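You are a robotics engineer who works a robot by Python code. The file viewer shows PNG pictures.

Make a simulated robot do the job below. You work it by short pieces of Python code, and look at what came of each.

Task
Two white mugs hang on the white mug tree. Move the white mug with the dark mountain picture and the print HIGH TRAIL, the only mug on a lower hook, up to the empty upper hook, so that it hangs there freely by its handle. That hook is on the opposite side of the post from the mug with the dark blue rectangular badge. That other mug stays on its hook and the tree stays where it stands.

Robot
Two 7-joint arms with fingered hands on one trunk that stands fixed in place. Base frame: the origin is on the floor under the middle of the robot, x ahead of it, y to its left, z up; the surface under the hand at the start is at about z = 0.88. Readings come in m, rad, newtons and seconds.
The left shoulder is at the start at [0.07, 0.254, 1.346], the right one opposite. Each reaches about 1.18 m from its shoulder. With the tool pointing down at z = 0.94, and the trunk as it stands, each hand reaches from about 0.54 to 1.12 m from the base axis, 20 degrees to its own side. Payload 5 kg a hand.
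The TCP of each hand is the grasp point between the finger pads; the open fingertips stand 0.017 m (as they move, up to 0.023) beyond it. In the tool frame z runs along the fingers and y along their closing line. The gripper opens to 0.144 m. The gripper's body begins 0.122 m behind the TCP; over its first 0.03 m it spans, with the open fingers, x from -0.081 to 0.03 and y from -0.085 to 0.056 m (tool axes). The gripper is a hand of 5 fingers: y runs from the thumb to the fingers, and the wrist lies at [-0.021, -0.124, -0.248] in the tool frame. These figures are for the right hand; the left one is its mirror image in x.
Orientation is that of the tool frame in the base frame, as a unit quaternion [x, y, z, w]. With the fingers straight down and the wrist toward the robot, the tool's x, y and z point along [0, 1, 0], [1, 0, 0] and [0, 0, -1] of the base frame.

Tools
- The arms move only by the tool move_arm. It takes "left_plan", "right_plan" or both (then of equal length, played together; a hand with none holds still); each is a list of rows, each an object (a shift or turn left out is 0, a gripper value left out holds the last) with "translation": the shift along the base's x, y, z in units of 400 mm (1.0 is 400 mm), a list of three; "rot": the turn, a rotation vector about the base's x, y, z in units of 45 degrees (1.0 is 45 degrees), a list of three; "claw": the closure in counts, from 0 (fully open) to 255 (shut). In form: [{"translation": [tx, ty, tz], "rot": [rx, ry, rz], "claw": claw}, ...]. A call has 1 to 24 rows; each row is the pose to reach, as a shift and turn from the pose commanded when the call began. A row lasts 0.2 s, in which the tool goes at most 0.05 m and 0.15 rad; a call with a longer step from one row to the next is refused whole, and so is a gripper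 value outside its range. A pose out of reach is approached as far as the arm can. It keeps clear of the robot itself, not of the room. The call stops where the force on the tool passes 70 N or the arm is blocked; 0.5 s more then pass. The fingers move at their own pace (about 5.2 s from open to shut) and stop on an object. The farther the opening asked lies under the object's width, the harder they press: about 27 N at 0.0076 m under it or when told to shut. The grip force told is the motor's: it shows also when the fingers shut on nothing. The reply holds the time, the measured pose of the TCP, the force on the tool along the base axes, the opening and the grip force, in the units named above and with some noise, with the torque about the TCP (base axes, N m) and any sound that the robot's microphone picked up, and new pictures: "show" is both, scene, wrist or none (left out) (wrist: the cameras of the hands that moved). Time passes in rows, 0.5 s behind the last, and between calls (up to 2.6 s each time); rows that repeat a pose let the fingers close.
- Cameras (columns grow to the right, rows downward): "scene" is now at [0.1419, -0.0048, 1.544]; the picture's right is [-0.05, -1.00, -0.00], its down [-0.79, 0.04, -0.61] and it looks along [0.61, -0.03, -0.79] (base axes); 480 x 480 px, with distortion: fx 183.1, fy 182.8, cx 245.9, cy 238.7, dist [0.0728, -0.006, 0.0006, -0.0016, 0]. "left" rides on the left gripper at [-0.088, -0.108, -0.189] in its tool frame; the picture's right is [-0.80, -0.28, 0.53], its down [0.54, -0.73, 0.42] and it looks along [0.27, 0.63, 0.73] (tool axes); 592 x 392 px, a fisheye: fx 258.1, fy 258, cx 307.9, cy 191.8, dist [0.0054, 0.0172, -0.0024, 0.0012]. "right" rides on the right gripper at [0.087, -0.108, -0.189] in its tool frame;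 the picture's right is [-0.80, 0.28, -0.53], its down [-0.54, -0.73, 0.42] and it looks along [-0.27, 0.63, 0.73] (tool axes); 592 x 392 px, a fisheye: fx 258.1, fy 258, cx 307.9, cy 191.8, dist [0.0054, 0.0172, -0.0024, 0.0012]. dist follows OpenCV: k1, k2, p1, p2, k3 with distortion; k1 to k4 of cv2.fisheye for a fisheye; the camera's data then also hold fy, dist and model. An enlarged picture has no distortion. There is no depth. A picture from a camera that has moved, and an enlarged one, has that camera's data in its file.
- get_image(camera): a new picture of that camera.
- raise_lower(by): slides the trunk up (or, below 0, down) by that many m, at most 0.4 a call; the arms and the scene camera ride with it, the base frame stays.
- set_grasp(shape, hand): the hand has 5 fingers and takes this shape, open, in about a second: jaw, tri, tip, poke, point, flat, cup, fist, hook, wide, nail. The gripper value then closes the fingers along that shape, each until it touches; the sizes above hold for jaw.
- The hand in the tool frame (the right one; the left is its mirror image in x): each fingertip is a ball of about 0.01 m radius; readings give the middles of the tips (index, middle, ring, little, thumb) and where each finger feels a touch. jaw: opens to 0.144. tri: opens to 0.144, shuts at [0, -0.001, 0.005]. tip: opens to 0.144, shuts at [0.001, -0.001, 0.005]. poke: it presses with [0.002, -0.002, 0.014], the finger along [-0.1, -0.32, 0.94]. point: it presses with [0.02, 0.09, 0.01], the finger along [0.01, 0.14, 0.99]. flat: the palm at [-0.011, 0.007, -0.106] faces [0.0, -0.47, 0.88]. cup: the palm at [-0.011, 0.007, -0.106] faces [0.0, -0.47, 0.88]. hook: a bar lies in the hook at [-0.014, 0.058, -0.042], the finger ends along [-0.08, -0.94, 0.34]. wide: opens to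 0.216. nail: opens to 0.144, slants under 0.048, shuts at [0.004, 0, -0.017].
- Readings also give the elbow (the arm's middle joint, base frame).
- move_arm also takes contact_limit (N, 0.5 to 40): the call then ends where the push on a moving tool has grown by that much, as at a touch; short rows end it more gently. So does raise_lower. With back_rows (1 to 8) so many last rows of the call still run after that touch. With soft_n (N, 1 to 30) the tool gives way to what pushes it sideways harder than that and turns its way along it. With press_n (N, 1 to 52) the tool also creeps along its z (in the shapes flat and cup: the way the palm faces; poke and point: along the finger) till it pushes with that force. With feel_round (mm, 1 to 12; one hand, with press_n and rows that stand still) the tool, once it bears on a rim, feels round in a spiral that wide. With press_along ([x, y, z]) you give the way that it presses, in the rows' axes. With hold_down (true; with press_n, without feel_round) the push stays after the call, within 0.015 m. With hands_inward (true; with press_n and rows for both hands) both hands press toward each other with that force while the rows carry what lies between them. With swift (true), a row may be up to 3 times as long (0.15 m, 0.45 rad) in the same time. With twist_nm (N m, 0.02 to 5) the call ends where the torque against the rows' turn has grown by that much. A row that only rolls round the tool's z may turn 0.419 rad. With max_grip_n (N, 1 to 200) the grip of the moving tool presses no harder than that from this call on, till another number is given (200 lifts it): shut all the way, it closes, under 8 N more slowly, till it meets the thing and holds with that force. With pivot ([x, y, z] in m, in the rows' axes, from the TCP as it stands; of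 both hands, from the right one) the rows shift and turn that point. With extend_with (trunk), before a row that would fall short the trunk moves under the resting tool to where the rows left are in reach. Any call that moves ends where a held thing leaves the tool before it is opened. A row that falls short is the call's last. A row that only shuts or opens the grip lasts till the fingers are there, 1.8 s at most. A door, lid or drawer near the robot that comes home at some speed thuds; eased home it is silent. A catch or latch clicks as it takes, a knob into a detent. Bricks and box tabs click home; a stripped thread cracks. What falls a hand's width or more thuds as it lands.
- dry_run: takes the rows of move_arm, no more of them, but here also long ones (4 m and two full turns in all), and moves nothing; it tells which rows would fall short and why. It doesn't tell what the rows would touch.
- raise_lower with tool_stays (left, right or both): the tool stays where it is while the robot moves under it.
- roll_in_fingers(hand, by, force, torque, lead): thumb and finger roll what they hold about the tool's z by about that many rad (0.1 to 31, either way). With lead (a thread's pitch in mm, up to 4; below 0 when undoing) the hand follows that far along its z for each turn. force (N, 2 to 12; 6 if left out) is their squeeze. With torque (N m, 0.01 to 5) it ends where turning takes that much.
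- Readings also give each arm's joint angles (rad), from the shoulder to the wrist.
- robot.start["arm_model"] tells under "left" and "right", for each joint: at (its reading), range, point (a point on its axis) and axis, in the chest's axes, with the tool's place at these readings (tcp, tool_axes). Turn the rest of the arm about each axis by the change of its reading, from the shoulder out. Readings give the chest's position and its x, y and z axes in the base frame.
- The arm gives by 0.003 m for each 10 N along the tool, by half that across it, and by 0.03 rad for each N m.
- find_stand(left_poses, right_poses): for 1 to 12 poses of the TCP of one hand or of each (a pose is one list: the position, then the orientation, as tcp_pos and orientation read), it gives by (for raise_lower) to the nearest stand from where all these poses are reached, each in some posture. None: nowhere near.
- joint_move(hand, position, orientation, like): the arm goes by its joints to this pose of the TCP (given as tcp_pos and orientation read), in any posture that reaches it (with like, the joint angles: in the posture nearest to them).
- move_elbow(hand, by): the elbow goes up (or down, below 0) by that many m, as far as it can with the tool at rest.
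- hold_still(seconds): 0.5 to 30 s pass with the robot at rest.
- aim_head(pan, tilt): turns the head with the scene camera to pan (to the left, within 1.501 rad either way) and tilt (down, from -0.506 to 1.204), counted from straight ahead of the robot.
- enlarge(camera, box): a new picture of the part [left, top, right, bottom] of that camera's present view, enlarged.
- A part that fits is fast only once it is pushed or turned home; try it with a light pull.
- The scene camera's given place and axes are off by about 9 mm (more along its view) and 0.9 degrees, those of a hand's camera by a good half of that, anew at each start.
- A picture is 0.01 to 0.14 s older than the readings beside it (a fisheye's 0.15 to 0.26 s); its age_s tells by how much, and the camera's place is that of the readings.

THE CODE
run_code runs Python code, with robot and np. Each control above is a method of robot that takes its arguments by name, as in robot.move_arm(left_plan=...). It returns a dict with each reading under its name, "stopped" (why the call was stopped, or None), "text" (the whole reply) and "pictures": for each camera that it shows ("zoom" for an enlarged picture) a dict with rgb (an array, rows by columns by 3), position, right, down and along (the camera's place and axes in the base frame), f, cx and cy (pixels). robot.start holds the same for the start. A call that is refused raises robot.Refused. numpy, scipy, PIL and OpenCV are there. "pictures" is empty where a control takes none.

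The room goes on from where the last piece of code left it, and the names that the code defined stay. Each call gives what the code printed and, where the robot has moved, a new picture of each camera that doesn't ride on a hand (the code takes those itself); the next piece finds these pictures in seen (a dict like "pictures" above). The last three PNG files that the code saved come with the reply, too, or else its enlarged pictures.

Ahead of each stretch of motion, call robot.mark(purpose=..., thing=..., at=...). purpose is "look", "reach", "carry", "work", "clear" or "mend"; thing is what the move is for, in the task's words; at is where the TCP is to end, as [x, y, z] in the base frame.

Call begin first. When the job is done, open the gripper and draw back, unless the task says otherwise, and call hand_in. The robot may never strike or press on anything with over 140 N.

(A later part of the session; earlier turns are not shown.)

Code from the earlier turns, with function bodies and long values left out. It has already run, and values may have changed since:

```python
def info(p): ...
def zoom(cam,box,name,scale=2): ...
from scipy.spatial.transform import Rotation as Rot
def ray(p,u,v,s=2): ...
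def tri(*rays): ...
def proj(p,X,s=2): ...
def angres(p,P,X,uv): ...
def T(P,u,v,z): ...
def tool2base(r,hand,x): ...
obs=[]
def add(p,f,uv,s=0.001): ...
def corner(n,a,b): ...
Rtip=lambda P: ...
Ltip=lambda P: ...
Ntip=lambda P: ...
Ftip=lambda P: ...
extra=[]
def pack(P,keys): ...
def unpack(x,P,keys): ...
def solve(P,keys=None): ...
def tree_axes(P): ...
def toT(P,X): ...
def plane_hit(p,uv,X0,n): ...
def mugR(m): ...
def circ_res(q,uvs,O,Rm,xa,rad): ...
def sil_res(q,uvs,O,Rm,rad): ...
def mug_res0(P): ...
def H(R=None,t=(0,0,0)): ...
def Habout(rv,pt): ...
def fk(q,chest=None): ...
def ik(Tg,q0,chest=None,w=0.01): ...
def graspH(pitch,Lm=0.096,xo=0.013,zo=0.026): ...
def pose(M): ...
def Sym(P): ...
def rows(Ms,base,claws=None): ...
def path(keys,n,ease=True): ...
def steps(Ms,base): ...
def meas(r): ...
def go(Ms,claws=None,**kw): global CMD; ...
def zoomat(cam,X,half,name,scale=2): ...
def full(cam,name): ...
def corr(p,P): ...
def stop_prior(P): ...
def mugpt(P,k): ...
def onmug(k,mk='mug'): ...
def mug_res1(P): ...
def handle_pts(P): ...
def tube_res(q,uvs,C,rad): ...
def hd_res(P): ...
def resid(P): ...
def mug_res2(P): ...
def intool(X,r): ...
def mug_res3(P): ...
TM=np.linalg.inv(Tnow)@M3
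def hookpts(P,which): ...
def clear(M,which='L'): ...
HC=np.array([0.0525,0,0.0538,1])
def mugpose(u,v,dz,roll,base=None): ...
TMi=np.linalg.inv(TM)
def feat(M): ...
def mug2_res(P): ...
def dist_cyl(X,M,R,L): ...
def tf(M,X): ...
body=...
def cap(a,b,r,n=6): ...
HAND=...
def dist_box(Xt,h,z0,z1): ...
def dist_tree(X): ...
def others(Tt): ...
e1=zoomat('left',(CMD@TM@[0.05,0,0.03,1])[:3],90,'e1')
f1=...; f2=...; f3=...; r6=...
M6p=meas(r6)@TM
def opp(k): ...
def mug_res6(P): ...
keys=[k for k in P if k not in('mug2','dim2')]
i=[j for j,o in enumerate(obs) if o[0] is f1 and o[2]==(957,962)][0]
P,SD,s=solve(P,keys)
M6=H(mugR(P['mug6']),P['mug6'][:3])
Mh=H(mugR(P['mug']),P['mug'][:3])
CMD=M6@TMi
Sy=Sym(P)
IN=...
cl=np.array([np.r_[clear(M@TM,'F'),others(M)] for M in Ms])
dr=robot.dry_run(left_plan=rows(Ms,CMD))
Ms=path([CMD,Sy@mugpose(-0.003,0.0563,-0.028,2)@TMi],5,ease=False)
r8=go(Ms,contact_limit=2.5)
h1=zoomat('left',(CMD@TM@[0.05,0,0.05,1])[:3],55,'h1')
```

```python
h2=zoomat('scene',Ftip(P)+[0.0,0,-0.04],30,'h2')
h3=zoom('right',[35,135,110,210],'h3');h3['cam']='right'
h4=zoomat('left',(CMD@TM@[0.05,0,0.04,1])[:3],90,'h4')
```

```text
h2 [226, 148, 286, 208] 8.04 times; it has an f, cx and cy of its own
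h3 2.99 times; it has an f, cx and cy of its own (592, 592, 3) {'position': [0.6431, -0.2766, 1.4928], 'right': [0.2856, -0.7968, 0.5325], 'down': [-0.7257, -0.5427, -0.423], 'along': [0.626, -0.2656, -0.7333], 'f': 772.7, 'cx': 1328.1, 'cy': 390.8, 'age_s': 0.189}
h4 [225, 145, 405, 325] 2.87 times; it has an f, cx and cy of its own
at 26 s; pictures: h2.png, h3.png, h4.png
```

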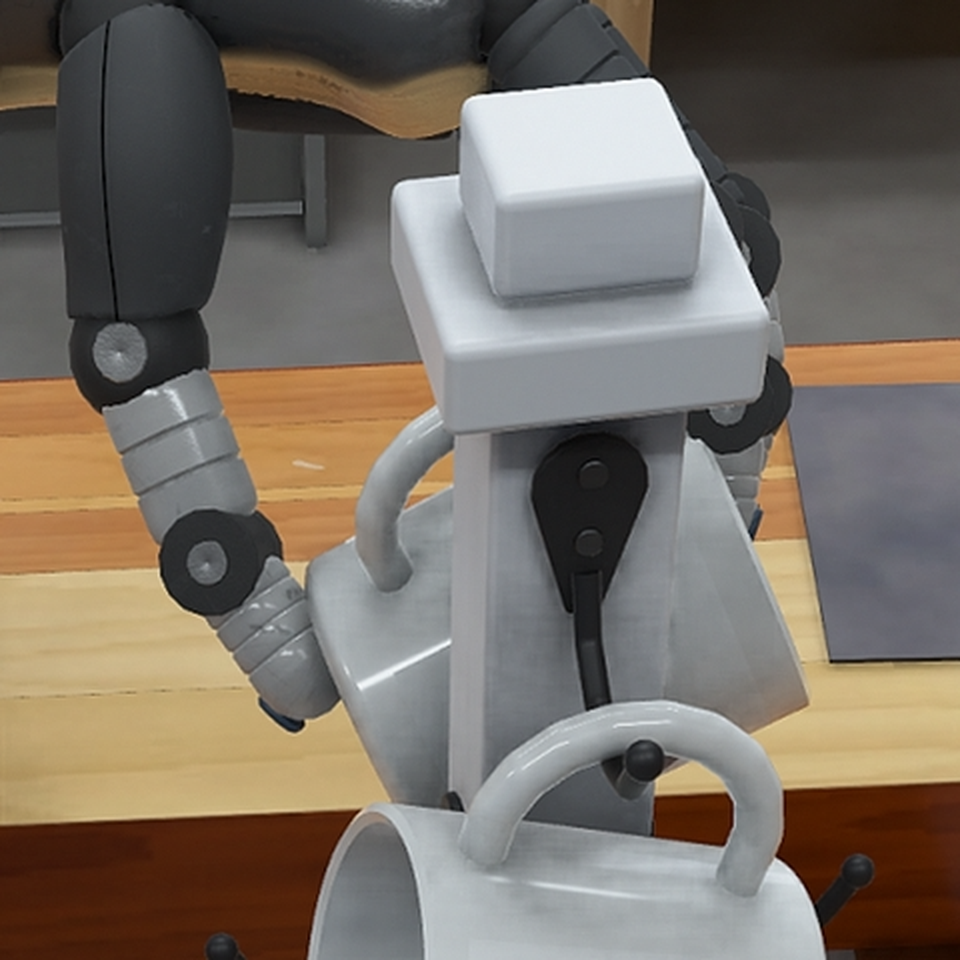

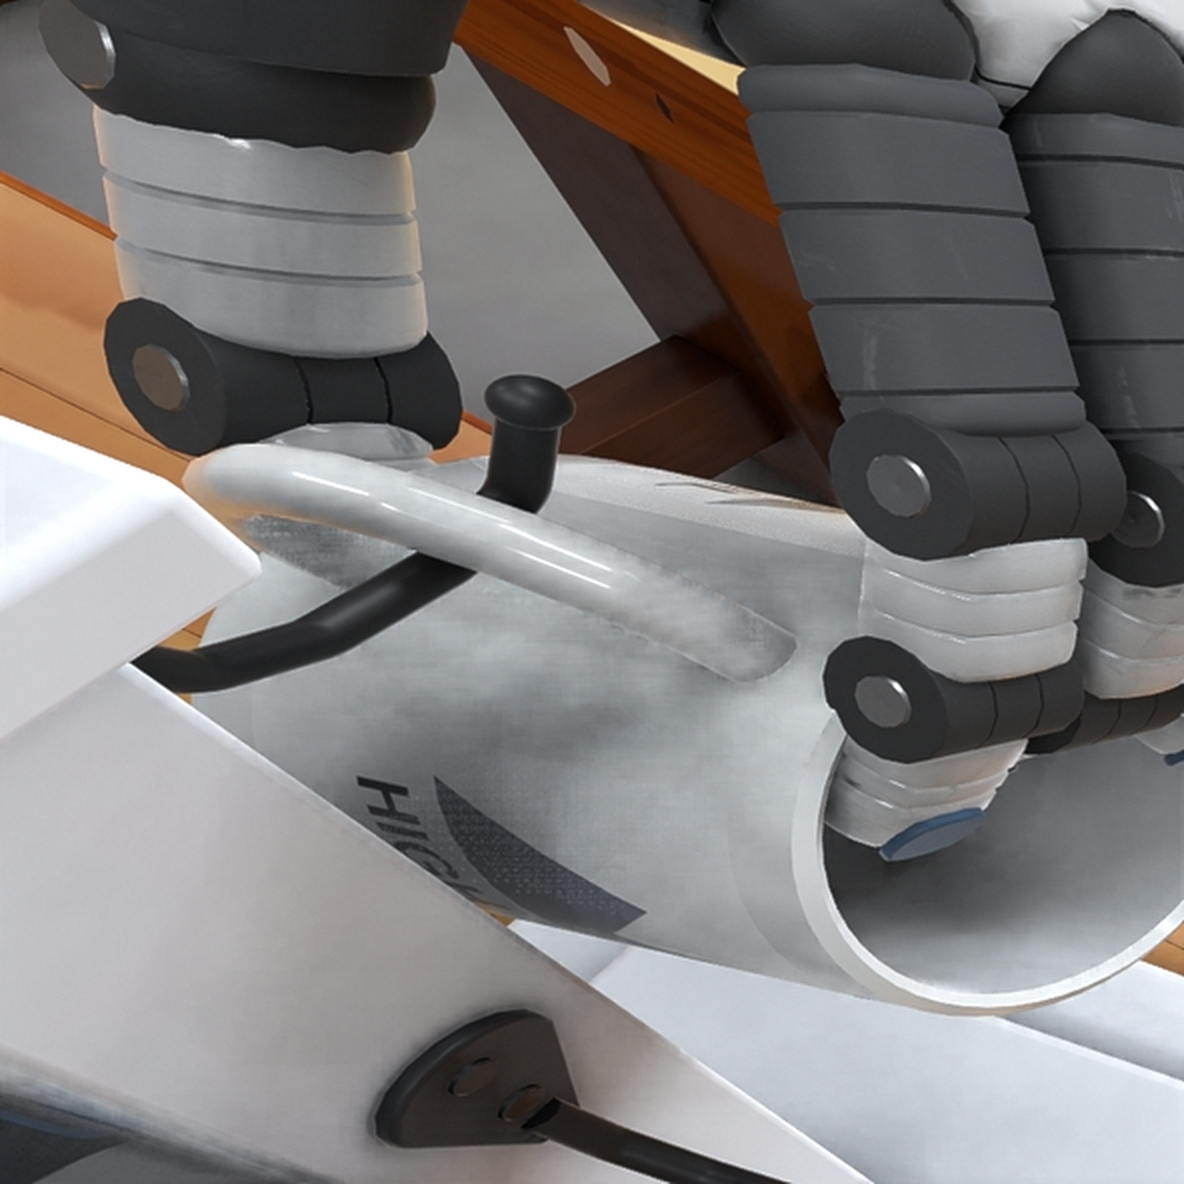

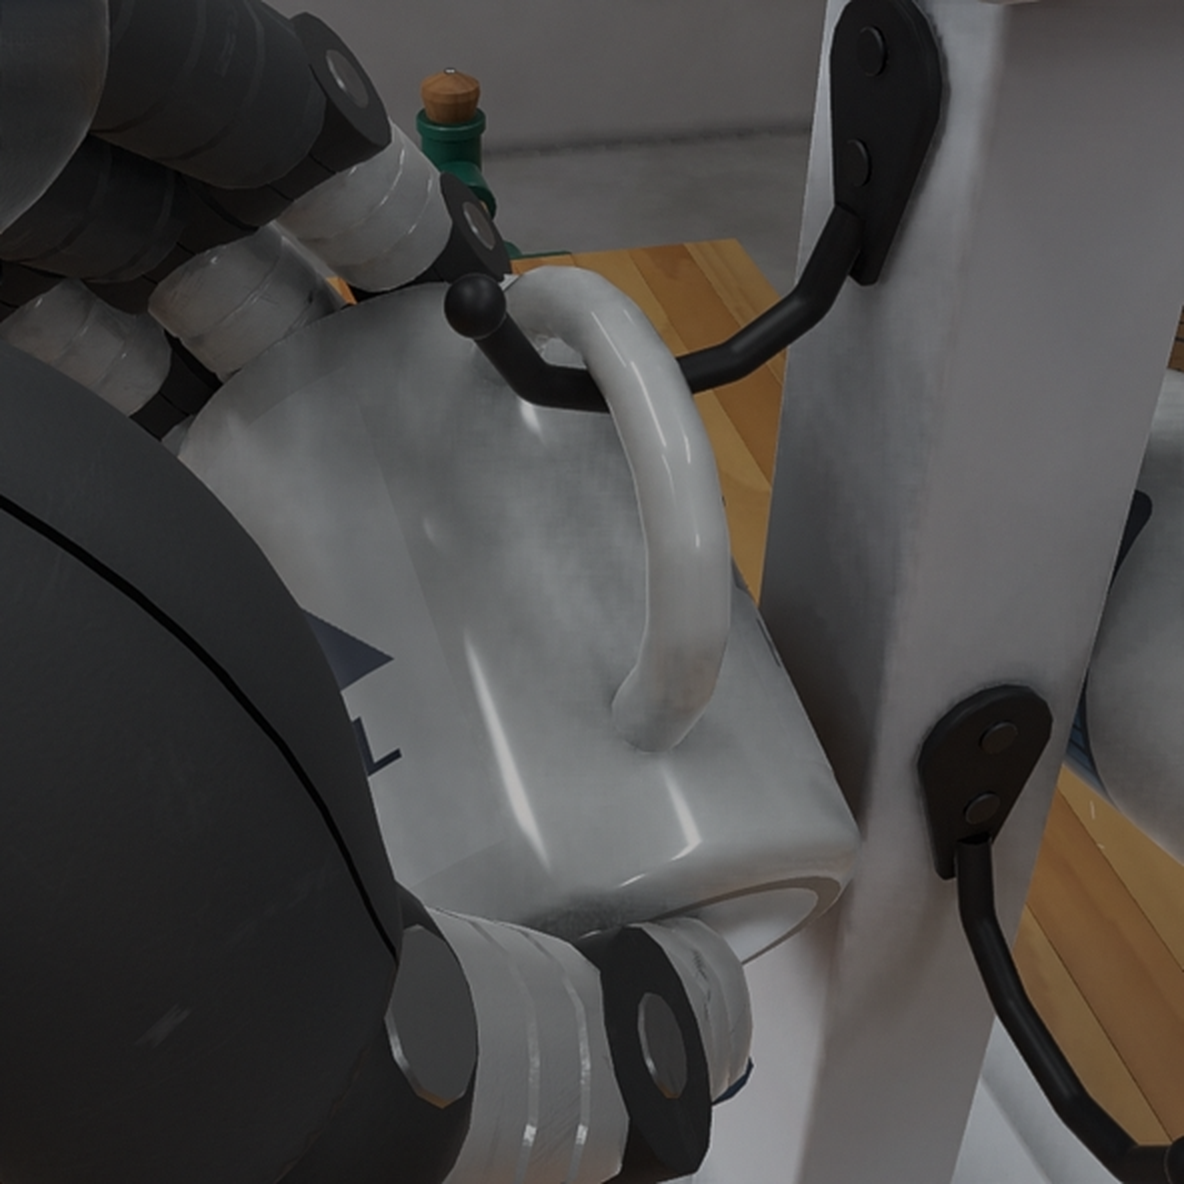

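```python
obs.pop(i)
h4['stop']='st8';h1['stop']='st8';h2['stop']='st8s';h3['stop']='st8r'
for k in ['st8','st8s','st8r']: P[k]=np.zeros(6)
M8p=meas(r8)@TM
P['mug8']=np.r_[M8p[:3,3],Rot.from_matrix(M8p[:3,:3]).as_euler('ZYX')]
add(h1,Ftip,(364,219));add(h3,Ftip,(530,402));add(h2,Ntip,(644,761));add(h2,Rtip,(857,871))
add(h4,opp('f_scr1'),(870,51),.003);add(h4,opp('f_scr2'),(855,163),.003)
add(h4,onmug('m_c','mug8'),(394,658));add(h4,onmug('m_L','mug8'),(402,756));add(h3,onmug('m_c','mug8'),(706,503),.002);add(h3,onmug('m_L','mug8'),(655,482),.002)
def mug_res8(P):
    m=P['mug8'];O=m[:3];Rm=mugR(m);R,Lm,Ri,Rf=P['dim'];q=corr(h4,P);q1=corr(h1,P);q2=corr(h2,P);q3=corr(h3,P)
    C=O+Rm.apply(handle_pts(P));rt=P['hd'][4]
    r=[circ_res(q,[(190,425),(235,372),(300,327),(380,295)],O,Rm,Lm-0.0007,R),
       sil_res(q,[(770,632),(810,722),(845,802)],O,Rm,R),
       tube_res(q1,[(500,148),(640,208),(720,320),(780,465),(813,630),(812,790),(570,345),(640,505),(665,650),(665,770)],C,rt),
       tube_res(q3,[(380,539),(500,581),(700,665),(400,467),(560,527),(700,588)],C,rt),
       tube_res(q2,[(356,515),(378,458),(415,420),(405,500),(430,468)],C,rt),
       sil_res(q2,[(770,722),(800,708),(335,549),(430,497)],O,Rm,R),
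       circ_res(q3,[(823,840),(838,910),(900,970),(990,993),(1090,969)],O,Rm,Lm,Ri)]
    return np.concatenate(r)/0.002
ex=list(extra);extra[:]=[stop_prior,mug_res8]
P,SD,s=solve(P,['st8','st8s','st8r','mug8']);extra[:]=ex
M8=H(mugR(P['mug8']),P['mug8'][:3])
print(np.round(mug_res8(P),1),np.degrees(P['mug8'][3:]),toT(P,(M8@HC)[:3]),clear(M8,'F'),dist_tree(tf(M8,body)).min())
Mfin=Sy@Mh
OPEN=np.array(cap([0,-0.083,0.004],[-0.002,-0.08,-0.026],0.013)+cap([-0.002,-0.08,-0.026],[-0.005,-0.066,-0.075],0.016)
  +sum([cap([x,0.082,0.005],[x,0.085,-0.04],0.012)+cap([x,0.085,-0.04],[x,0.045,-0.09],0.015) for x in [-0.012,0.015,0.039,0.062]],[])+list(HAND[-30:]))
K=[CMD,CMD@H(None,(0,0,-0.045)),H(None,(-0.005,0.035,0.035))@CMD@H(None,(0,0,-0.075))]
Rr=Rot.from_rotvec([0,0,0.7])*Rot.from_matrix(CMD[:3,:3])
K.append(H(Rr,(0.76,0.16,1.28)))
Mb=path(K,16);print(steps(Mb,CMD))
hk=hookpts(P,'F')[0];hp=tf(Mfin,handle_pts(P))
for M in [CMD]+Mb:
    hh=tf(M,OPEN[:,:3]);r_=OPEN[:,3]
    print(M[:3,3],np.round(1000*np.array([(dist_cyl(hh,Mfin,0.041,0.0965)-r_).min(),(dist_tree(hh)-r_).min(),(np.linalg.norm(hh[:,None]-np.r_[hk,hp][None],axis=2).min(1)-r_-0.005).min()]),1))
print(robot.dry_run(left_plan=rows(Mb,CMD))['text'])
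```

```text
[-0.5 -0.1 -0.1  0.6  0.4 -0.  -0.5  0.4  0.   0.   0.3  0.3  0.2  0.7
  0.   0.4  0.5 -1.1  0.2 -0.1  0.6 -0.4 -0.4 -0.5 -0.1 -0.1  0.1  0.
  0.   0.2 -0.   0.2  0.1  0.4 -0.   0.1 -0.4] [-81.3499 -24.2054   7.2793] [0.0581 0.0023 1.156 ] (np.float64(0.001687554399569388), np.float64(0.016818403464637283)) 0.004736098507743305
(np.float64(0.02730022909093444), 0.0942779655576064)
[ 0.7305 -0.0661  1.1247] [16.6 55.2 28.2]
[ 0.7377 -0.0636  1.1319] [19.7 57.6 34.4]
[ 0.7476 -0.0596  1.1425] [20.6 61.6 36. ]
[ 0.7582 -0.0531  1.1565] [26.9 59.7 40.7]
[ 0.7663 -0.0423  1.1741] [37.5 55.  47.2]
[ 0.7708 -0.027   1.1941] [53.2 53.2 47.7]
[ 0.7724 -0.0085  1.2141] [70.8 55.9 54.7]
[0.7729 0.0115 1.2315] [91.1 62.8 64.3]
[0.7725 0.0321 1.2455] [110.9  72.8  78.8]
[0.7715 0.0529 1.2563] [129.7  83.5  95.5]
[0.77   0.0734 1.2641] [146.9  96.3 113.3]
[0.7681 0.0931 1.2697] [162.3 111.2 131.5]
[0.7661 0.1113 1.2734] [175.9 126.8 149.5]
[0.7641 0.1276 1.276 ] [188.5 142.  165. ]
[0.7624 0.1415 1.2779] [200.1 155.8 178.6]
[0.761  0.1525 1.2792] [209.4 167.1 189.8]
[0.76 0.16 1.28] [215.9 175.2 197.8]
every row is in reach
left fingertips at the last pose, as now bent (base frame): [[0.785, 0.121, 1.296], [0.79, 0.142, 1.276], [0.82, 0.141, 1.272], [0.833, 0.167, 1.268], [0.725, 0.193, 1.26]]
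at 26 s; pictures: scene
```

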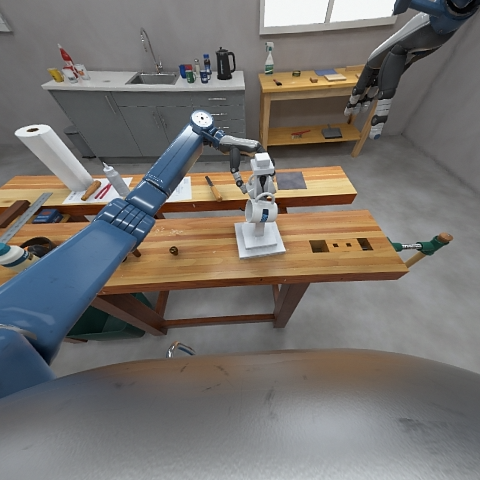

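```python
robot.mark(purpose='clear',thing='white mug with the print HIGH TRAIL',at=Mb[-1][:3,3].tolist())
r9=go([CMD,CMD],0)
i1=zoomat('left',(CMD@TM@[0.05,0,0.04,1])[:3],100,'i1')
i3=zoom('right',[35,130,125,220],'i3')
```

```text
time: 29.0
left_tcp_pos: [0.7308, -0.0656, 1.1247]
left_orientation: [0.928, -0.016, -0.334, 0.167]
left_wrist_force: [-0.4, -0.4, 0.3]
left_mean force: [-0.01, -0.05, -0.69]
left_wrist_torque: [0.0, 0.0, -0.04]
left_finger_gap: 0.1366
left_grip_force: 0.1
left_shape: jaw
left_fingertips: [[-0.009, 0.081, 0.0043], [0.0158, 0.0815, 0.005], [0.0391, 0.0829, 0.0004], [0.0603, 0.0803, -0.0275], [-0.0001, -0.0829, 0.0033]]
left_joint angles: [1.131, 0.171, -0.773, 0.969, 1.974, -1.669, -0.613]
left_elbow: [0.5028, 0.3096, 1.1683]
left joints allow a turn about the tool's z of: [0.524, -2.967]
trunk travel left (down, up): [-0.443, 0.497]
chest position: [0.0077, -0.0019, 1.3447]
chest axes: [[1.0, 0.0, -0.0065], [0.0, 1.0, 0.0018], [0.0065, -0.0018, 1.0]]
head pan, tilt: [-0.051, 0.909]
stopped None err [0.0003 0.0005 0.    ] [0.0013 0.0007 0.0037]
i1 [216, 135, 416, 335] 2.51 times; it has an f, cx and cy of its own
i3 2.62 times; it has an f, cx and cy of its own (592, 592, 3) {'position': [0.643, -0.2766, 1.4928], 'right': [0.2855, -0.7968, 0.5325], 'down': [-0.7257, -0.5427, -0.423], 'along': [0.6261, -0.2656, -0.7332], 'f': 675.6, 'cx': 1166.4, 'cy': 369.1, 'age_s': 0.184}
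at 31 s; pictures: scene, i1.png, i3.png
```

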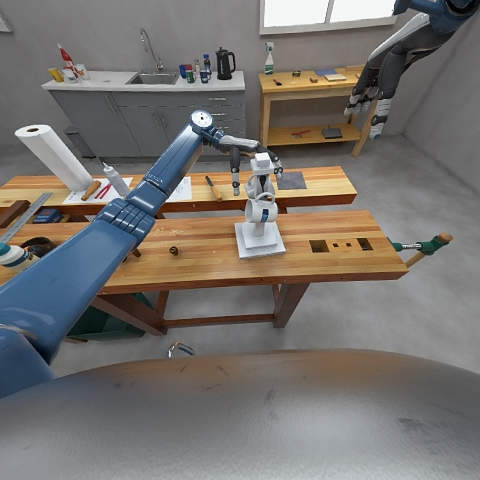

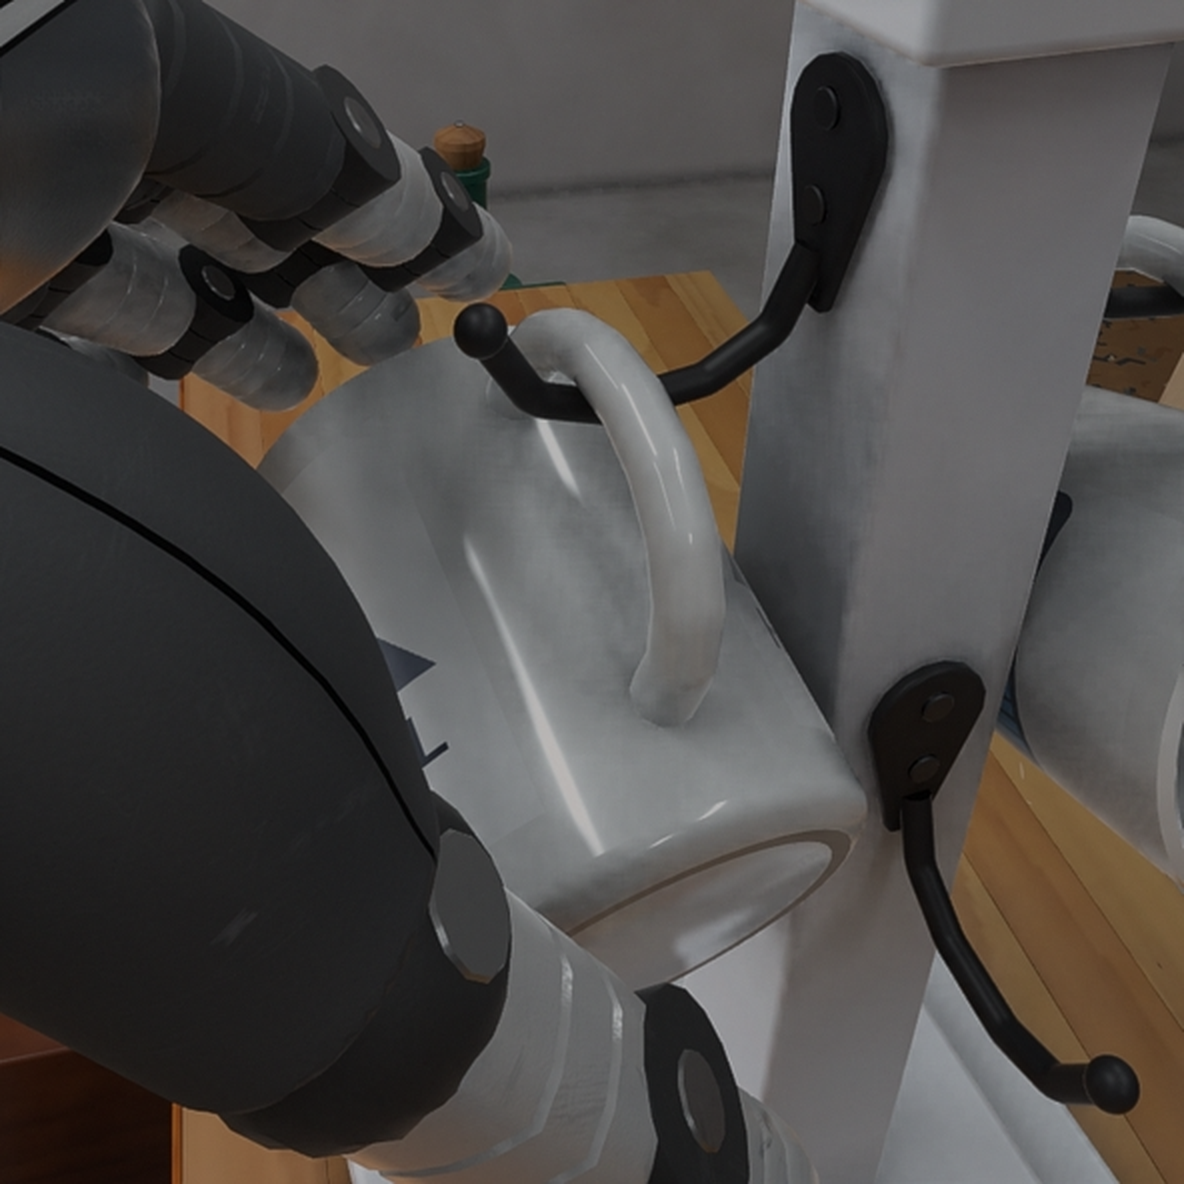

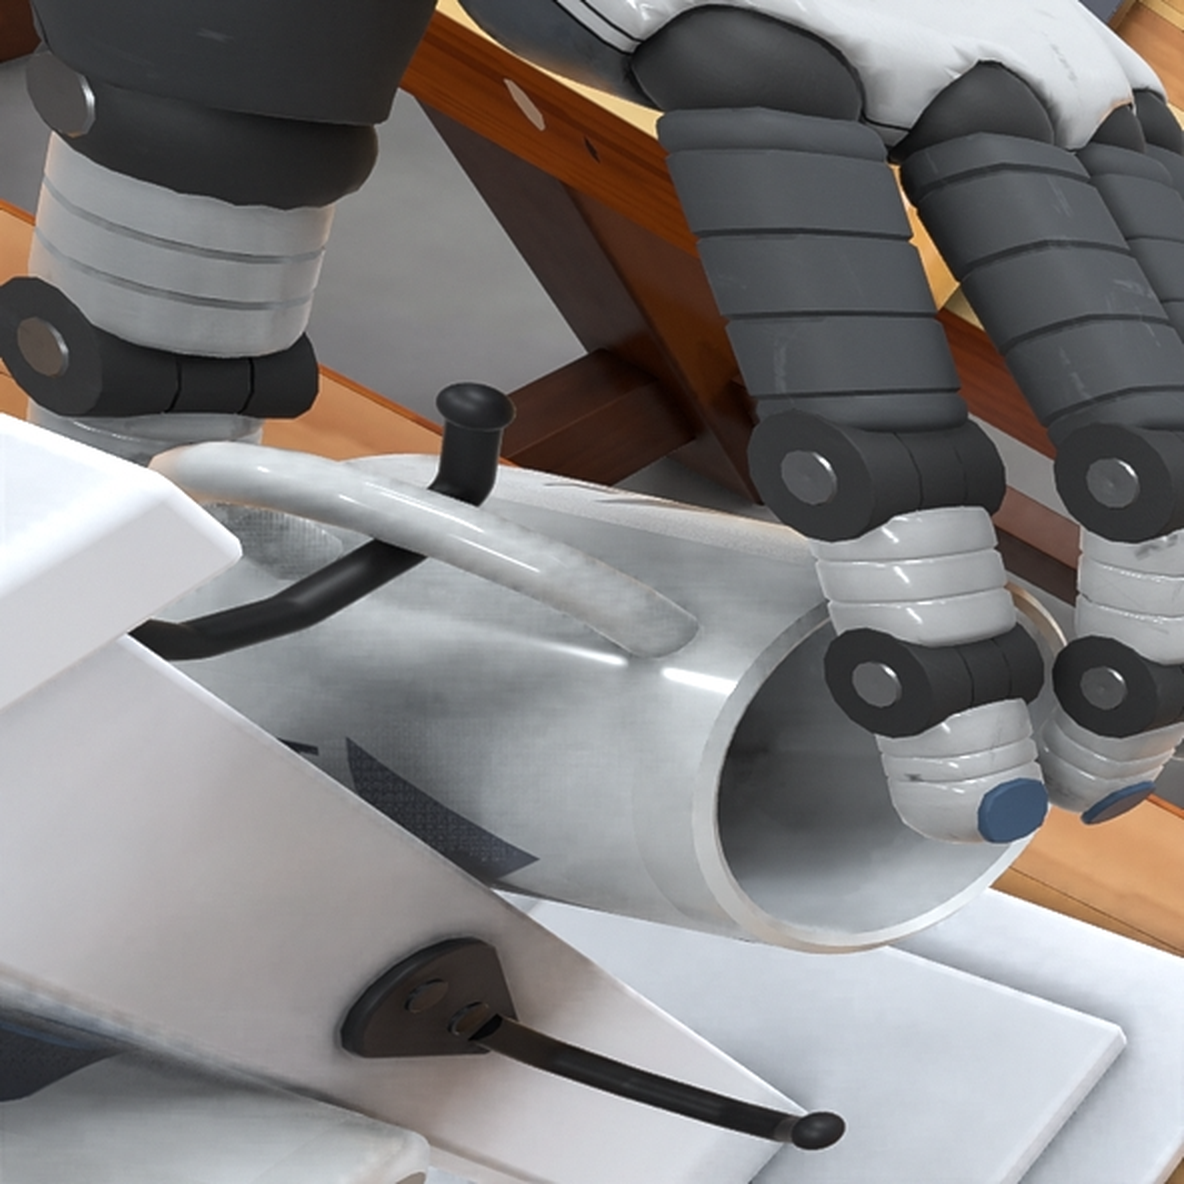

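```python
r10=go(Mb,0)
j1=zoomat('left',T(P,0,0,1.12),85,'j1')
j2=zoom('scene',[200,145,320,265],'j2')
j3=zoom('right',[35,130,125,220],'j3')
```

```text
time: 36.8
left_tcp_pos: [0.7591, 0.1603, 1.2788]
left_orientation: [0.879, 0.301, -0.255, 0.267]
left_wrist_force: [0.1, 0.7, 0.3]
left_wrist_torque: [-0.05, 0.02, 0.03]
left_finger_gap: 0.1366
left_grip_force: 0.1
left_shape: jaw
left_fingertips: [[-0.0086, 0.0814, 0.0035], [0.0158, 0.0815, 0.005], [0.0391, 0.0829, 0.0004], [0.0603, 0.0803, -0.0275], [-0.0001, -0.0829, 0.0033]]
left_joint angles: [1.073, 0.723, -0.599, 1.51, 1.957, -1.293, -0.061]
left_elbow: [0.4031, 0.5489, 1.1991]
left joints allow a turn about the tool's z of: [1.396, -2.967]
trunk travel left (down, up): [-0.443, 0.497]
chest position: [0.0081, 0.0005, 1.3453]
chest axes: [[1.0, 0.0, -0.0059], [0.0, 1.0, 0.0003], [0.0059, -0.0003, 1.0]]
head pan, tilt: [-0.051, 0.909]
stopped None err [-0.0009  0.0003 -0.0012] [ 0.0091 -0.0007 -0.0026]
j1 [325, 165, 495, 335] 2.46 times; it has an f, cx and cy of its own
j2 4.04 times; it has an f, cx and cy of its own (480, 480, 3) {'position': [0.1421, -0.0049, 1.544], 'right': [-0.0512, -0.9987, -0.0001], 'down': [-0.7917, 0.0407, -0.6096], 'along': [0.6088, -0.0312, -0.7927], 'f': 739.1, 'cx': 183.9, 'cy': 372.9, 'age_s': 0.05}
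j3 2.62 times; it has an f, cx and cy of its own (592, 592, 3) {'position': [0.6418, -0.2756, 1.493], 'right': [0.2861, -0.7961, 0.5332], 'down': [-0.7265, -0.5431, -0.4211], 'along': [0.6248, -0.2669, -0.7337], 'f': 675.6, 'cx': 1166.4, 'cy': 369.1, 'age_s': 0.184}
at 40 s; pictures: scene, j1.png, j2.png, j3.png
```

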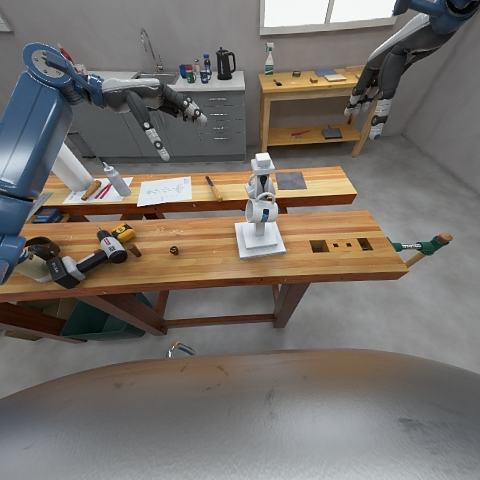

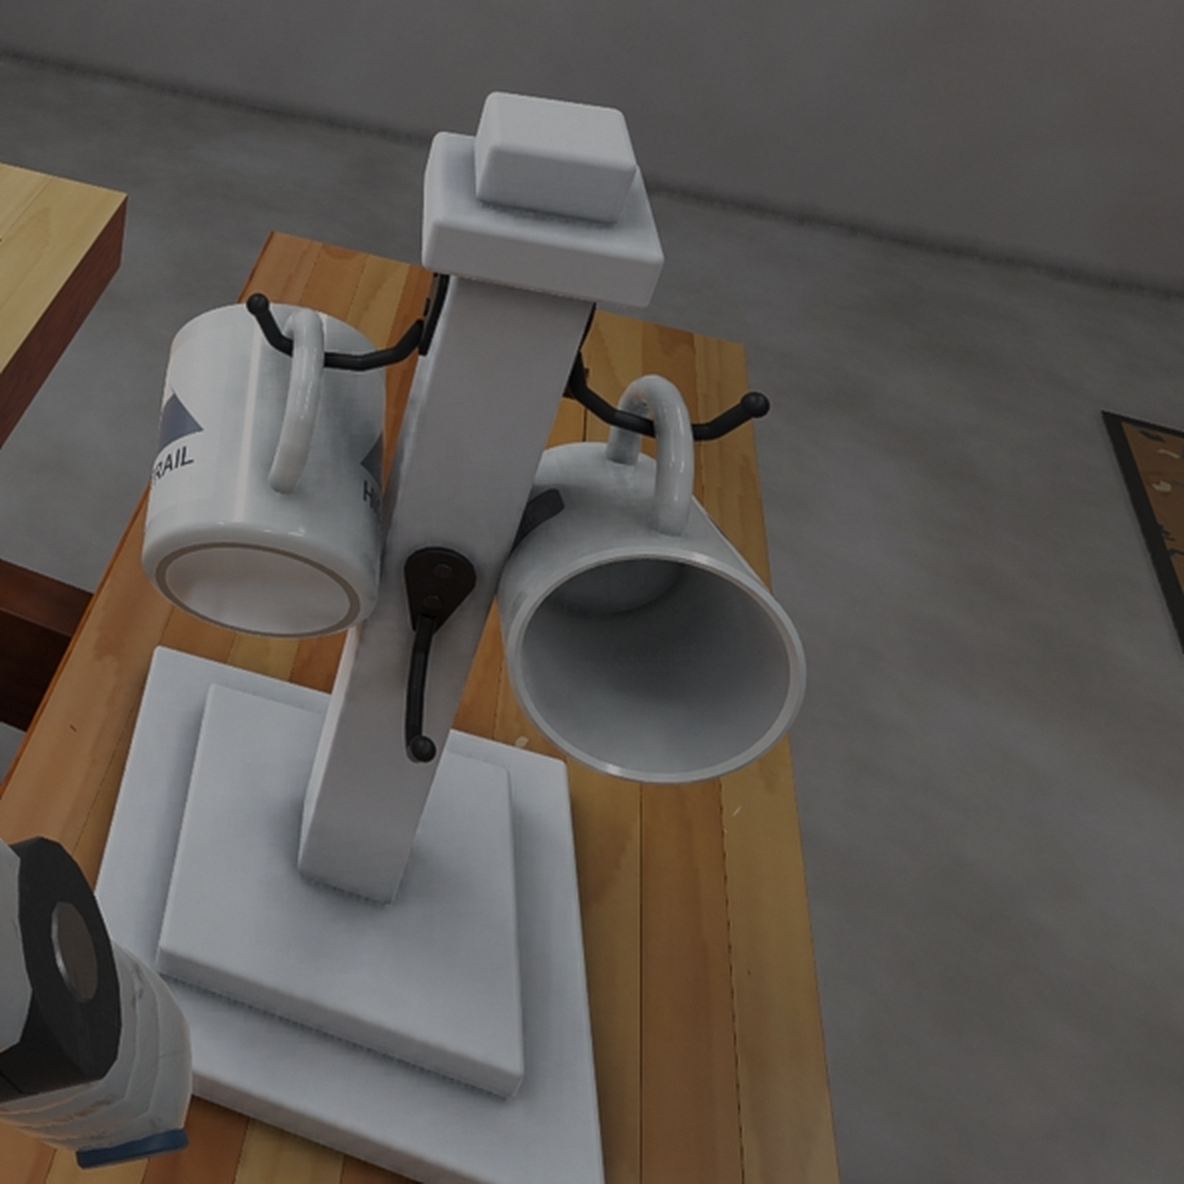

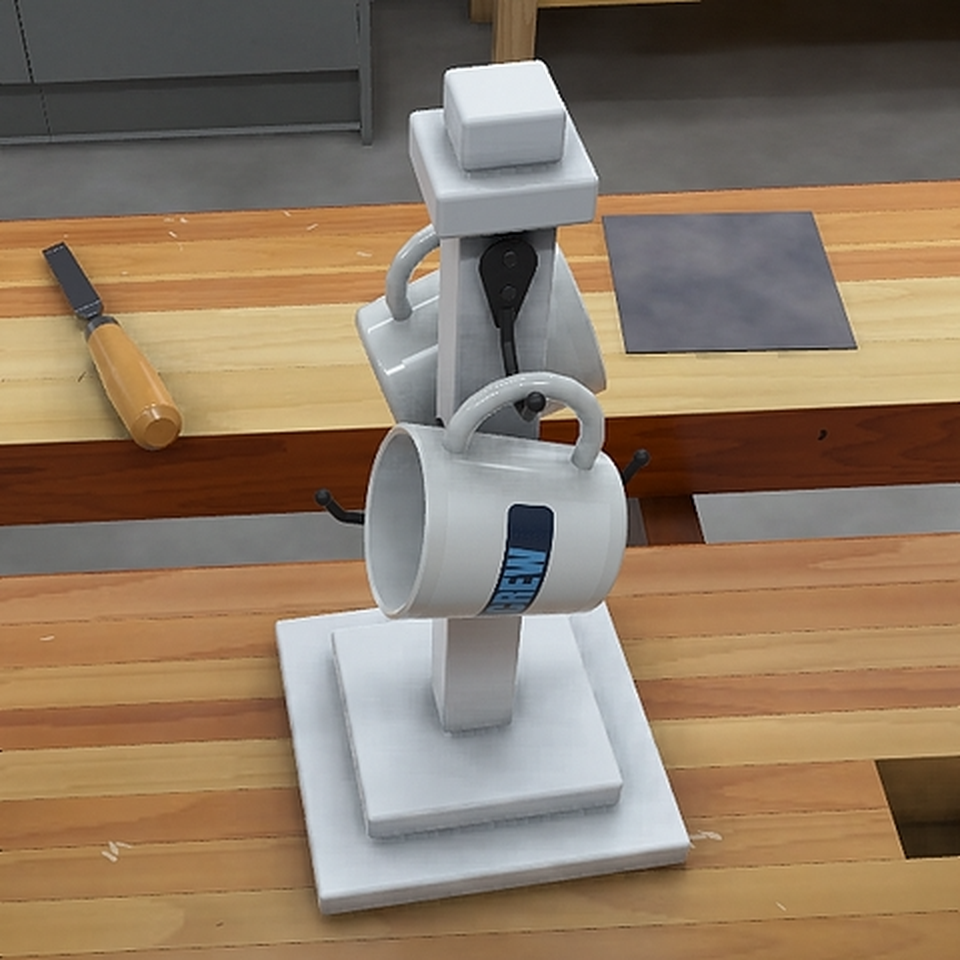

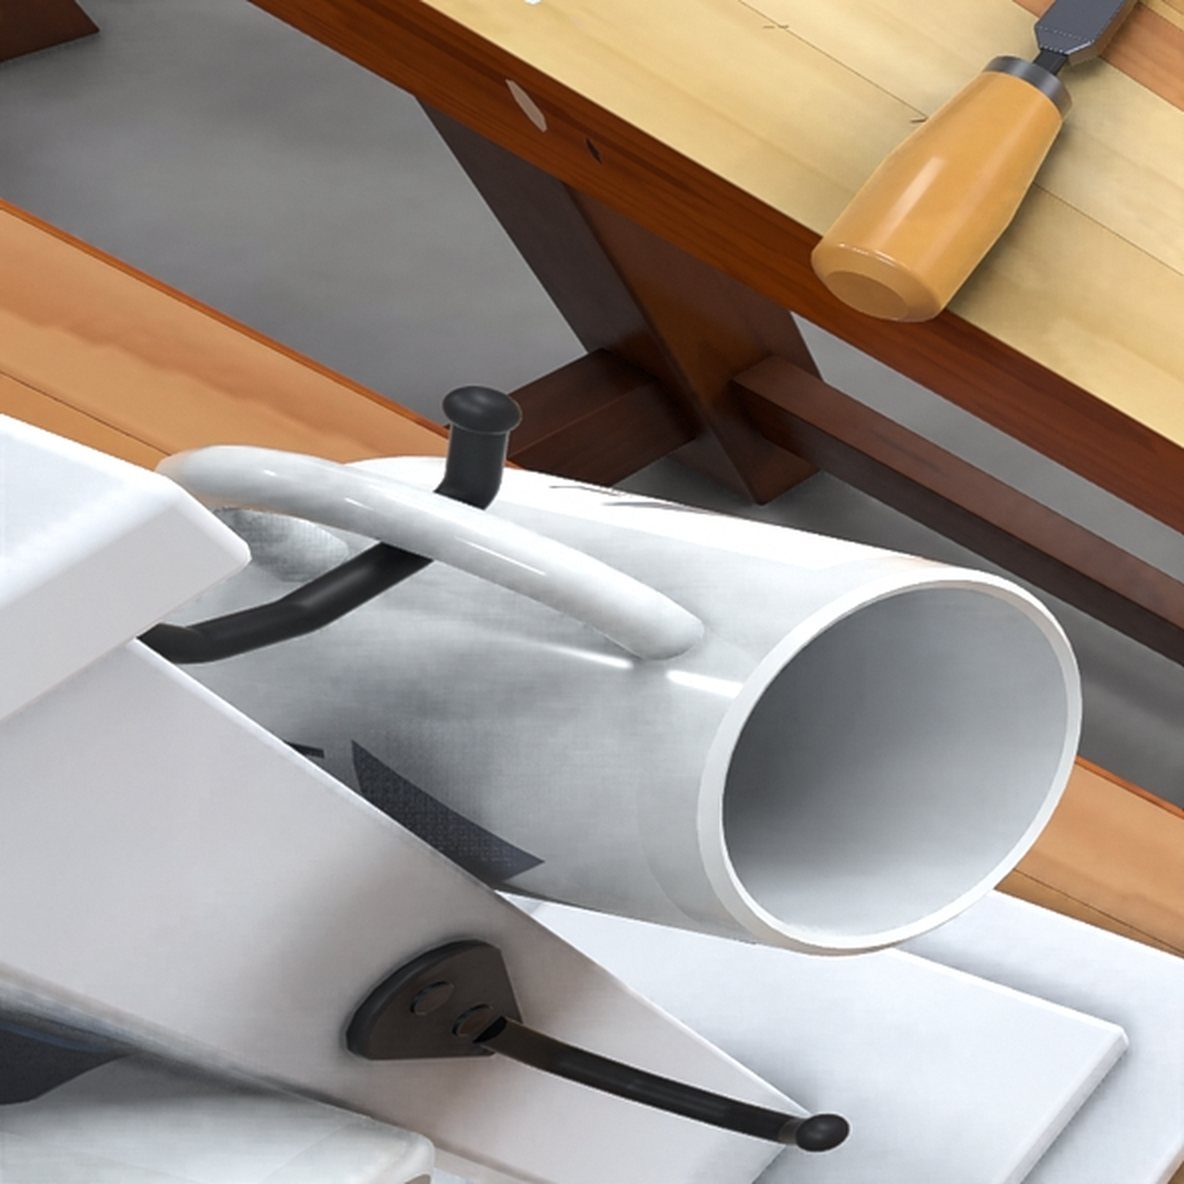

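Request:
hand_in()

```text
Handed in.
```

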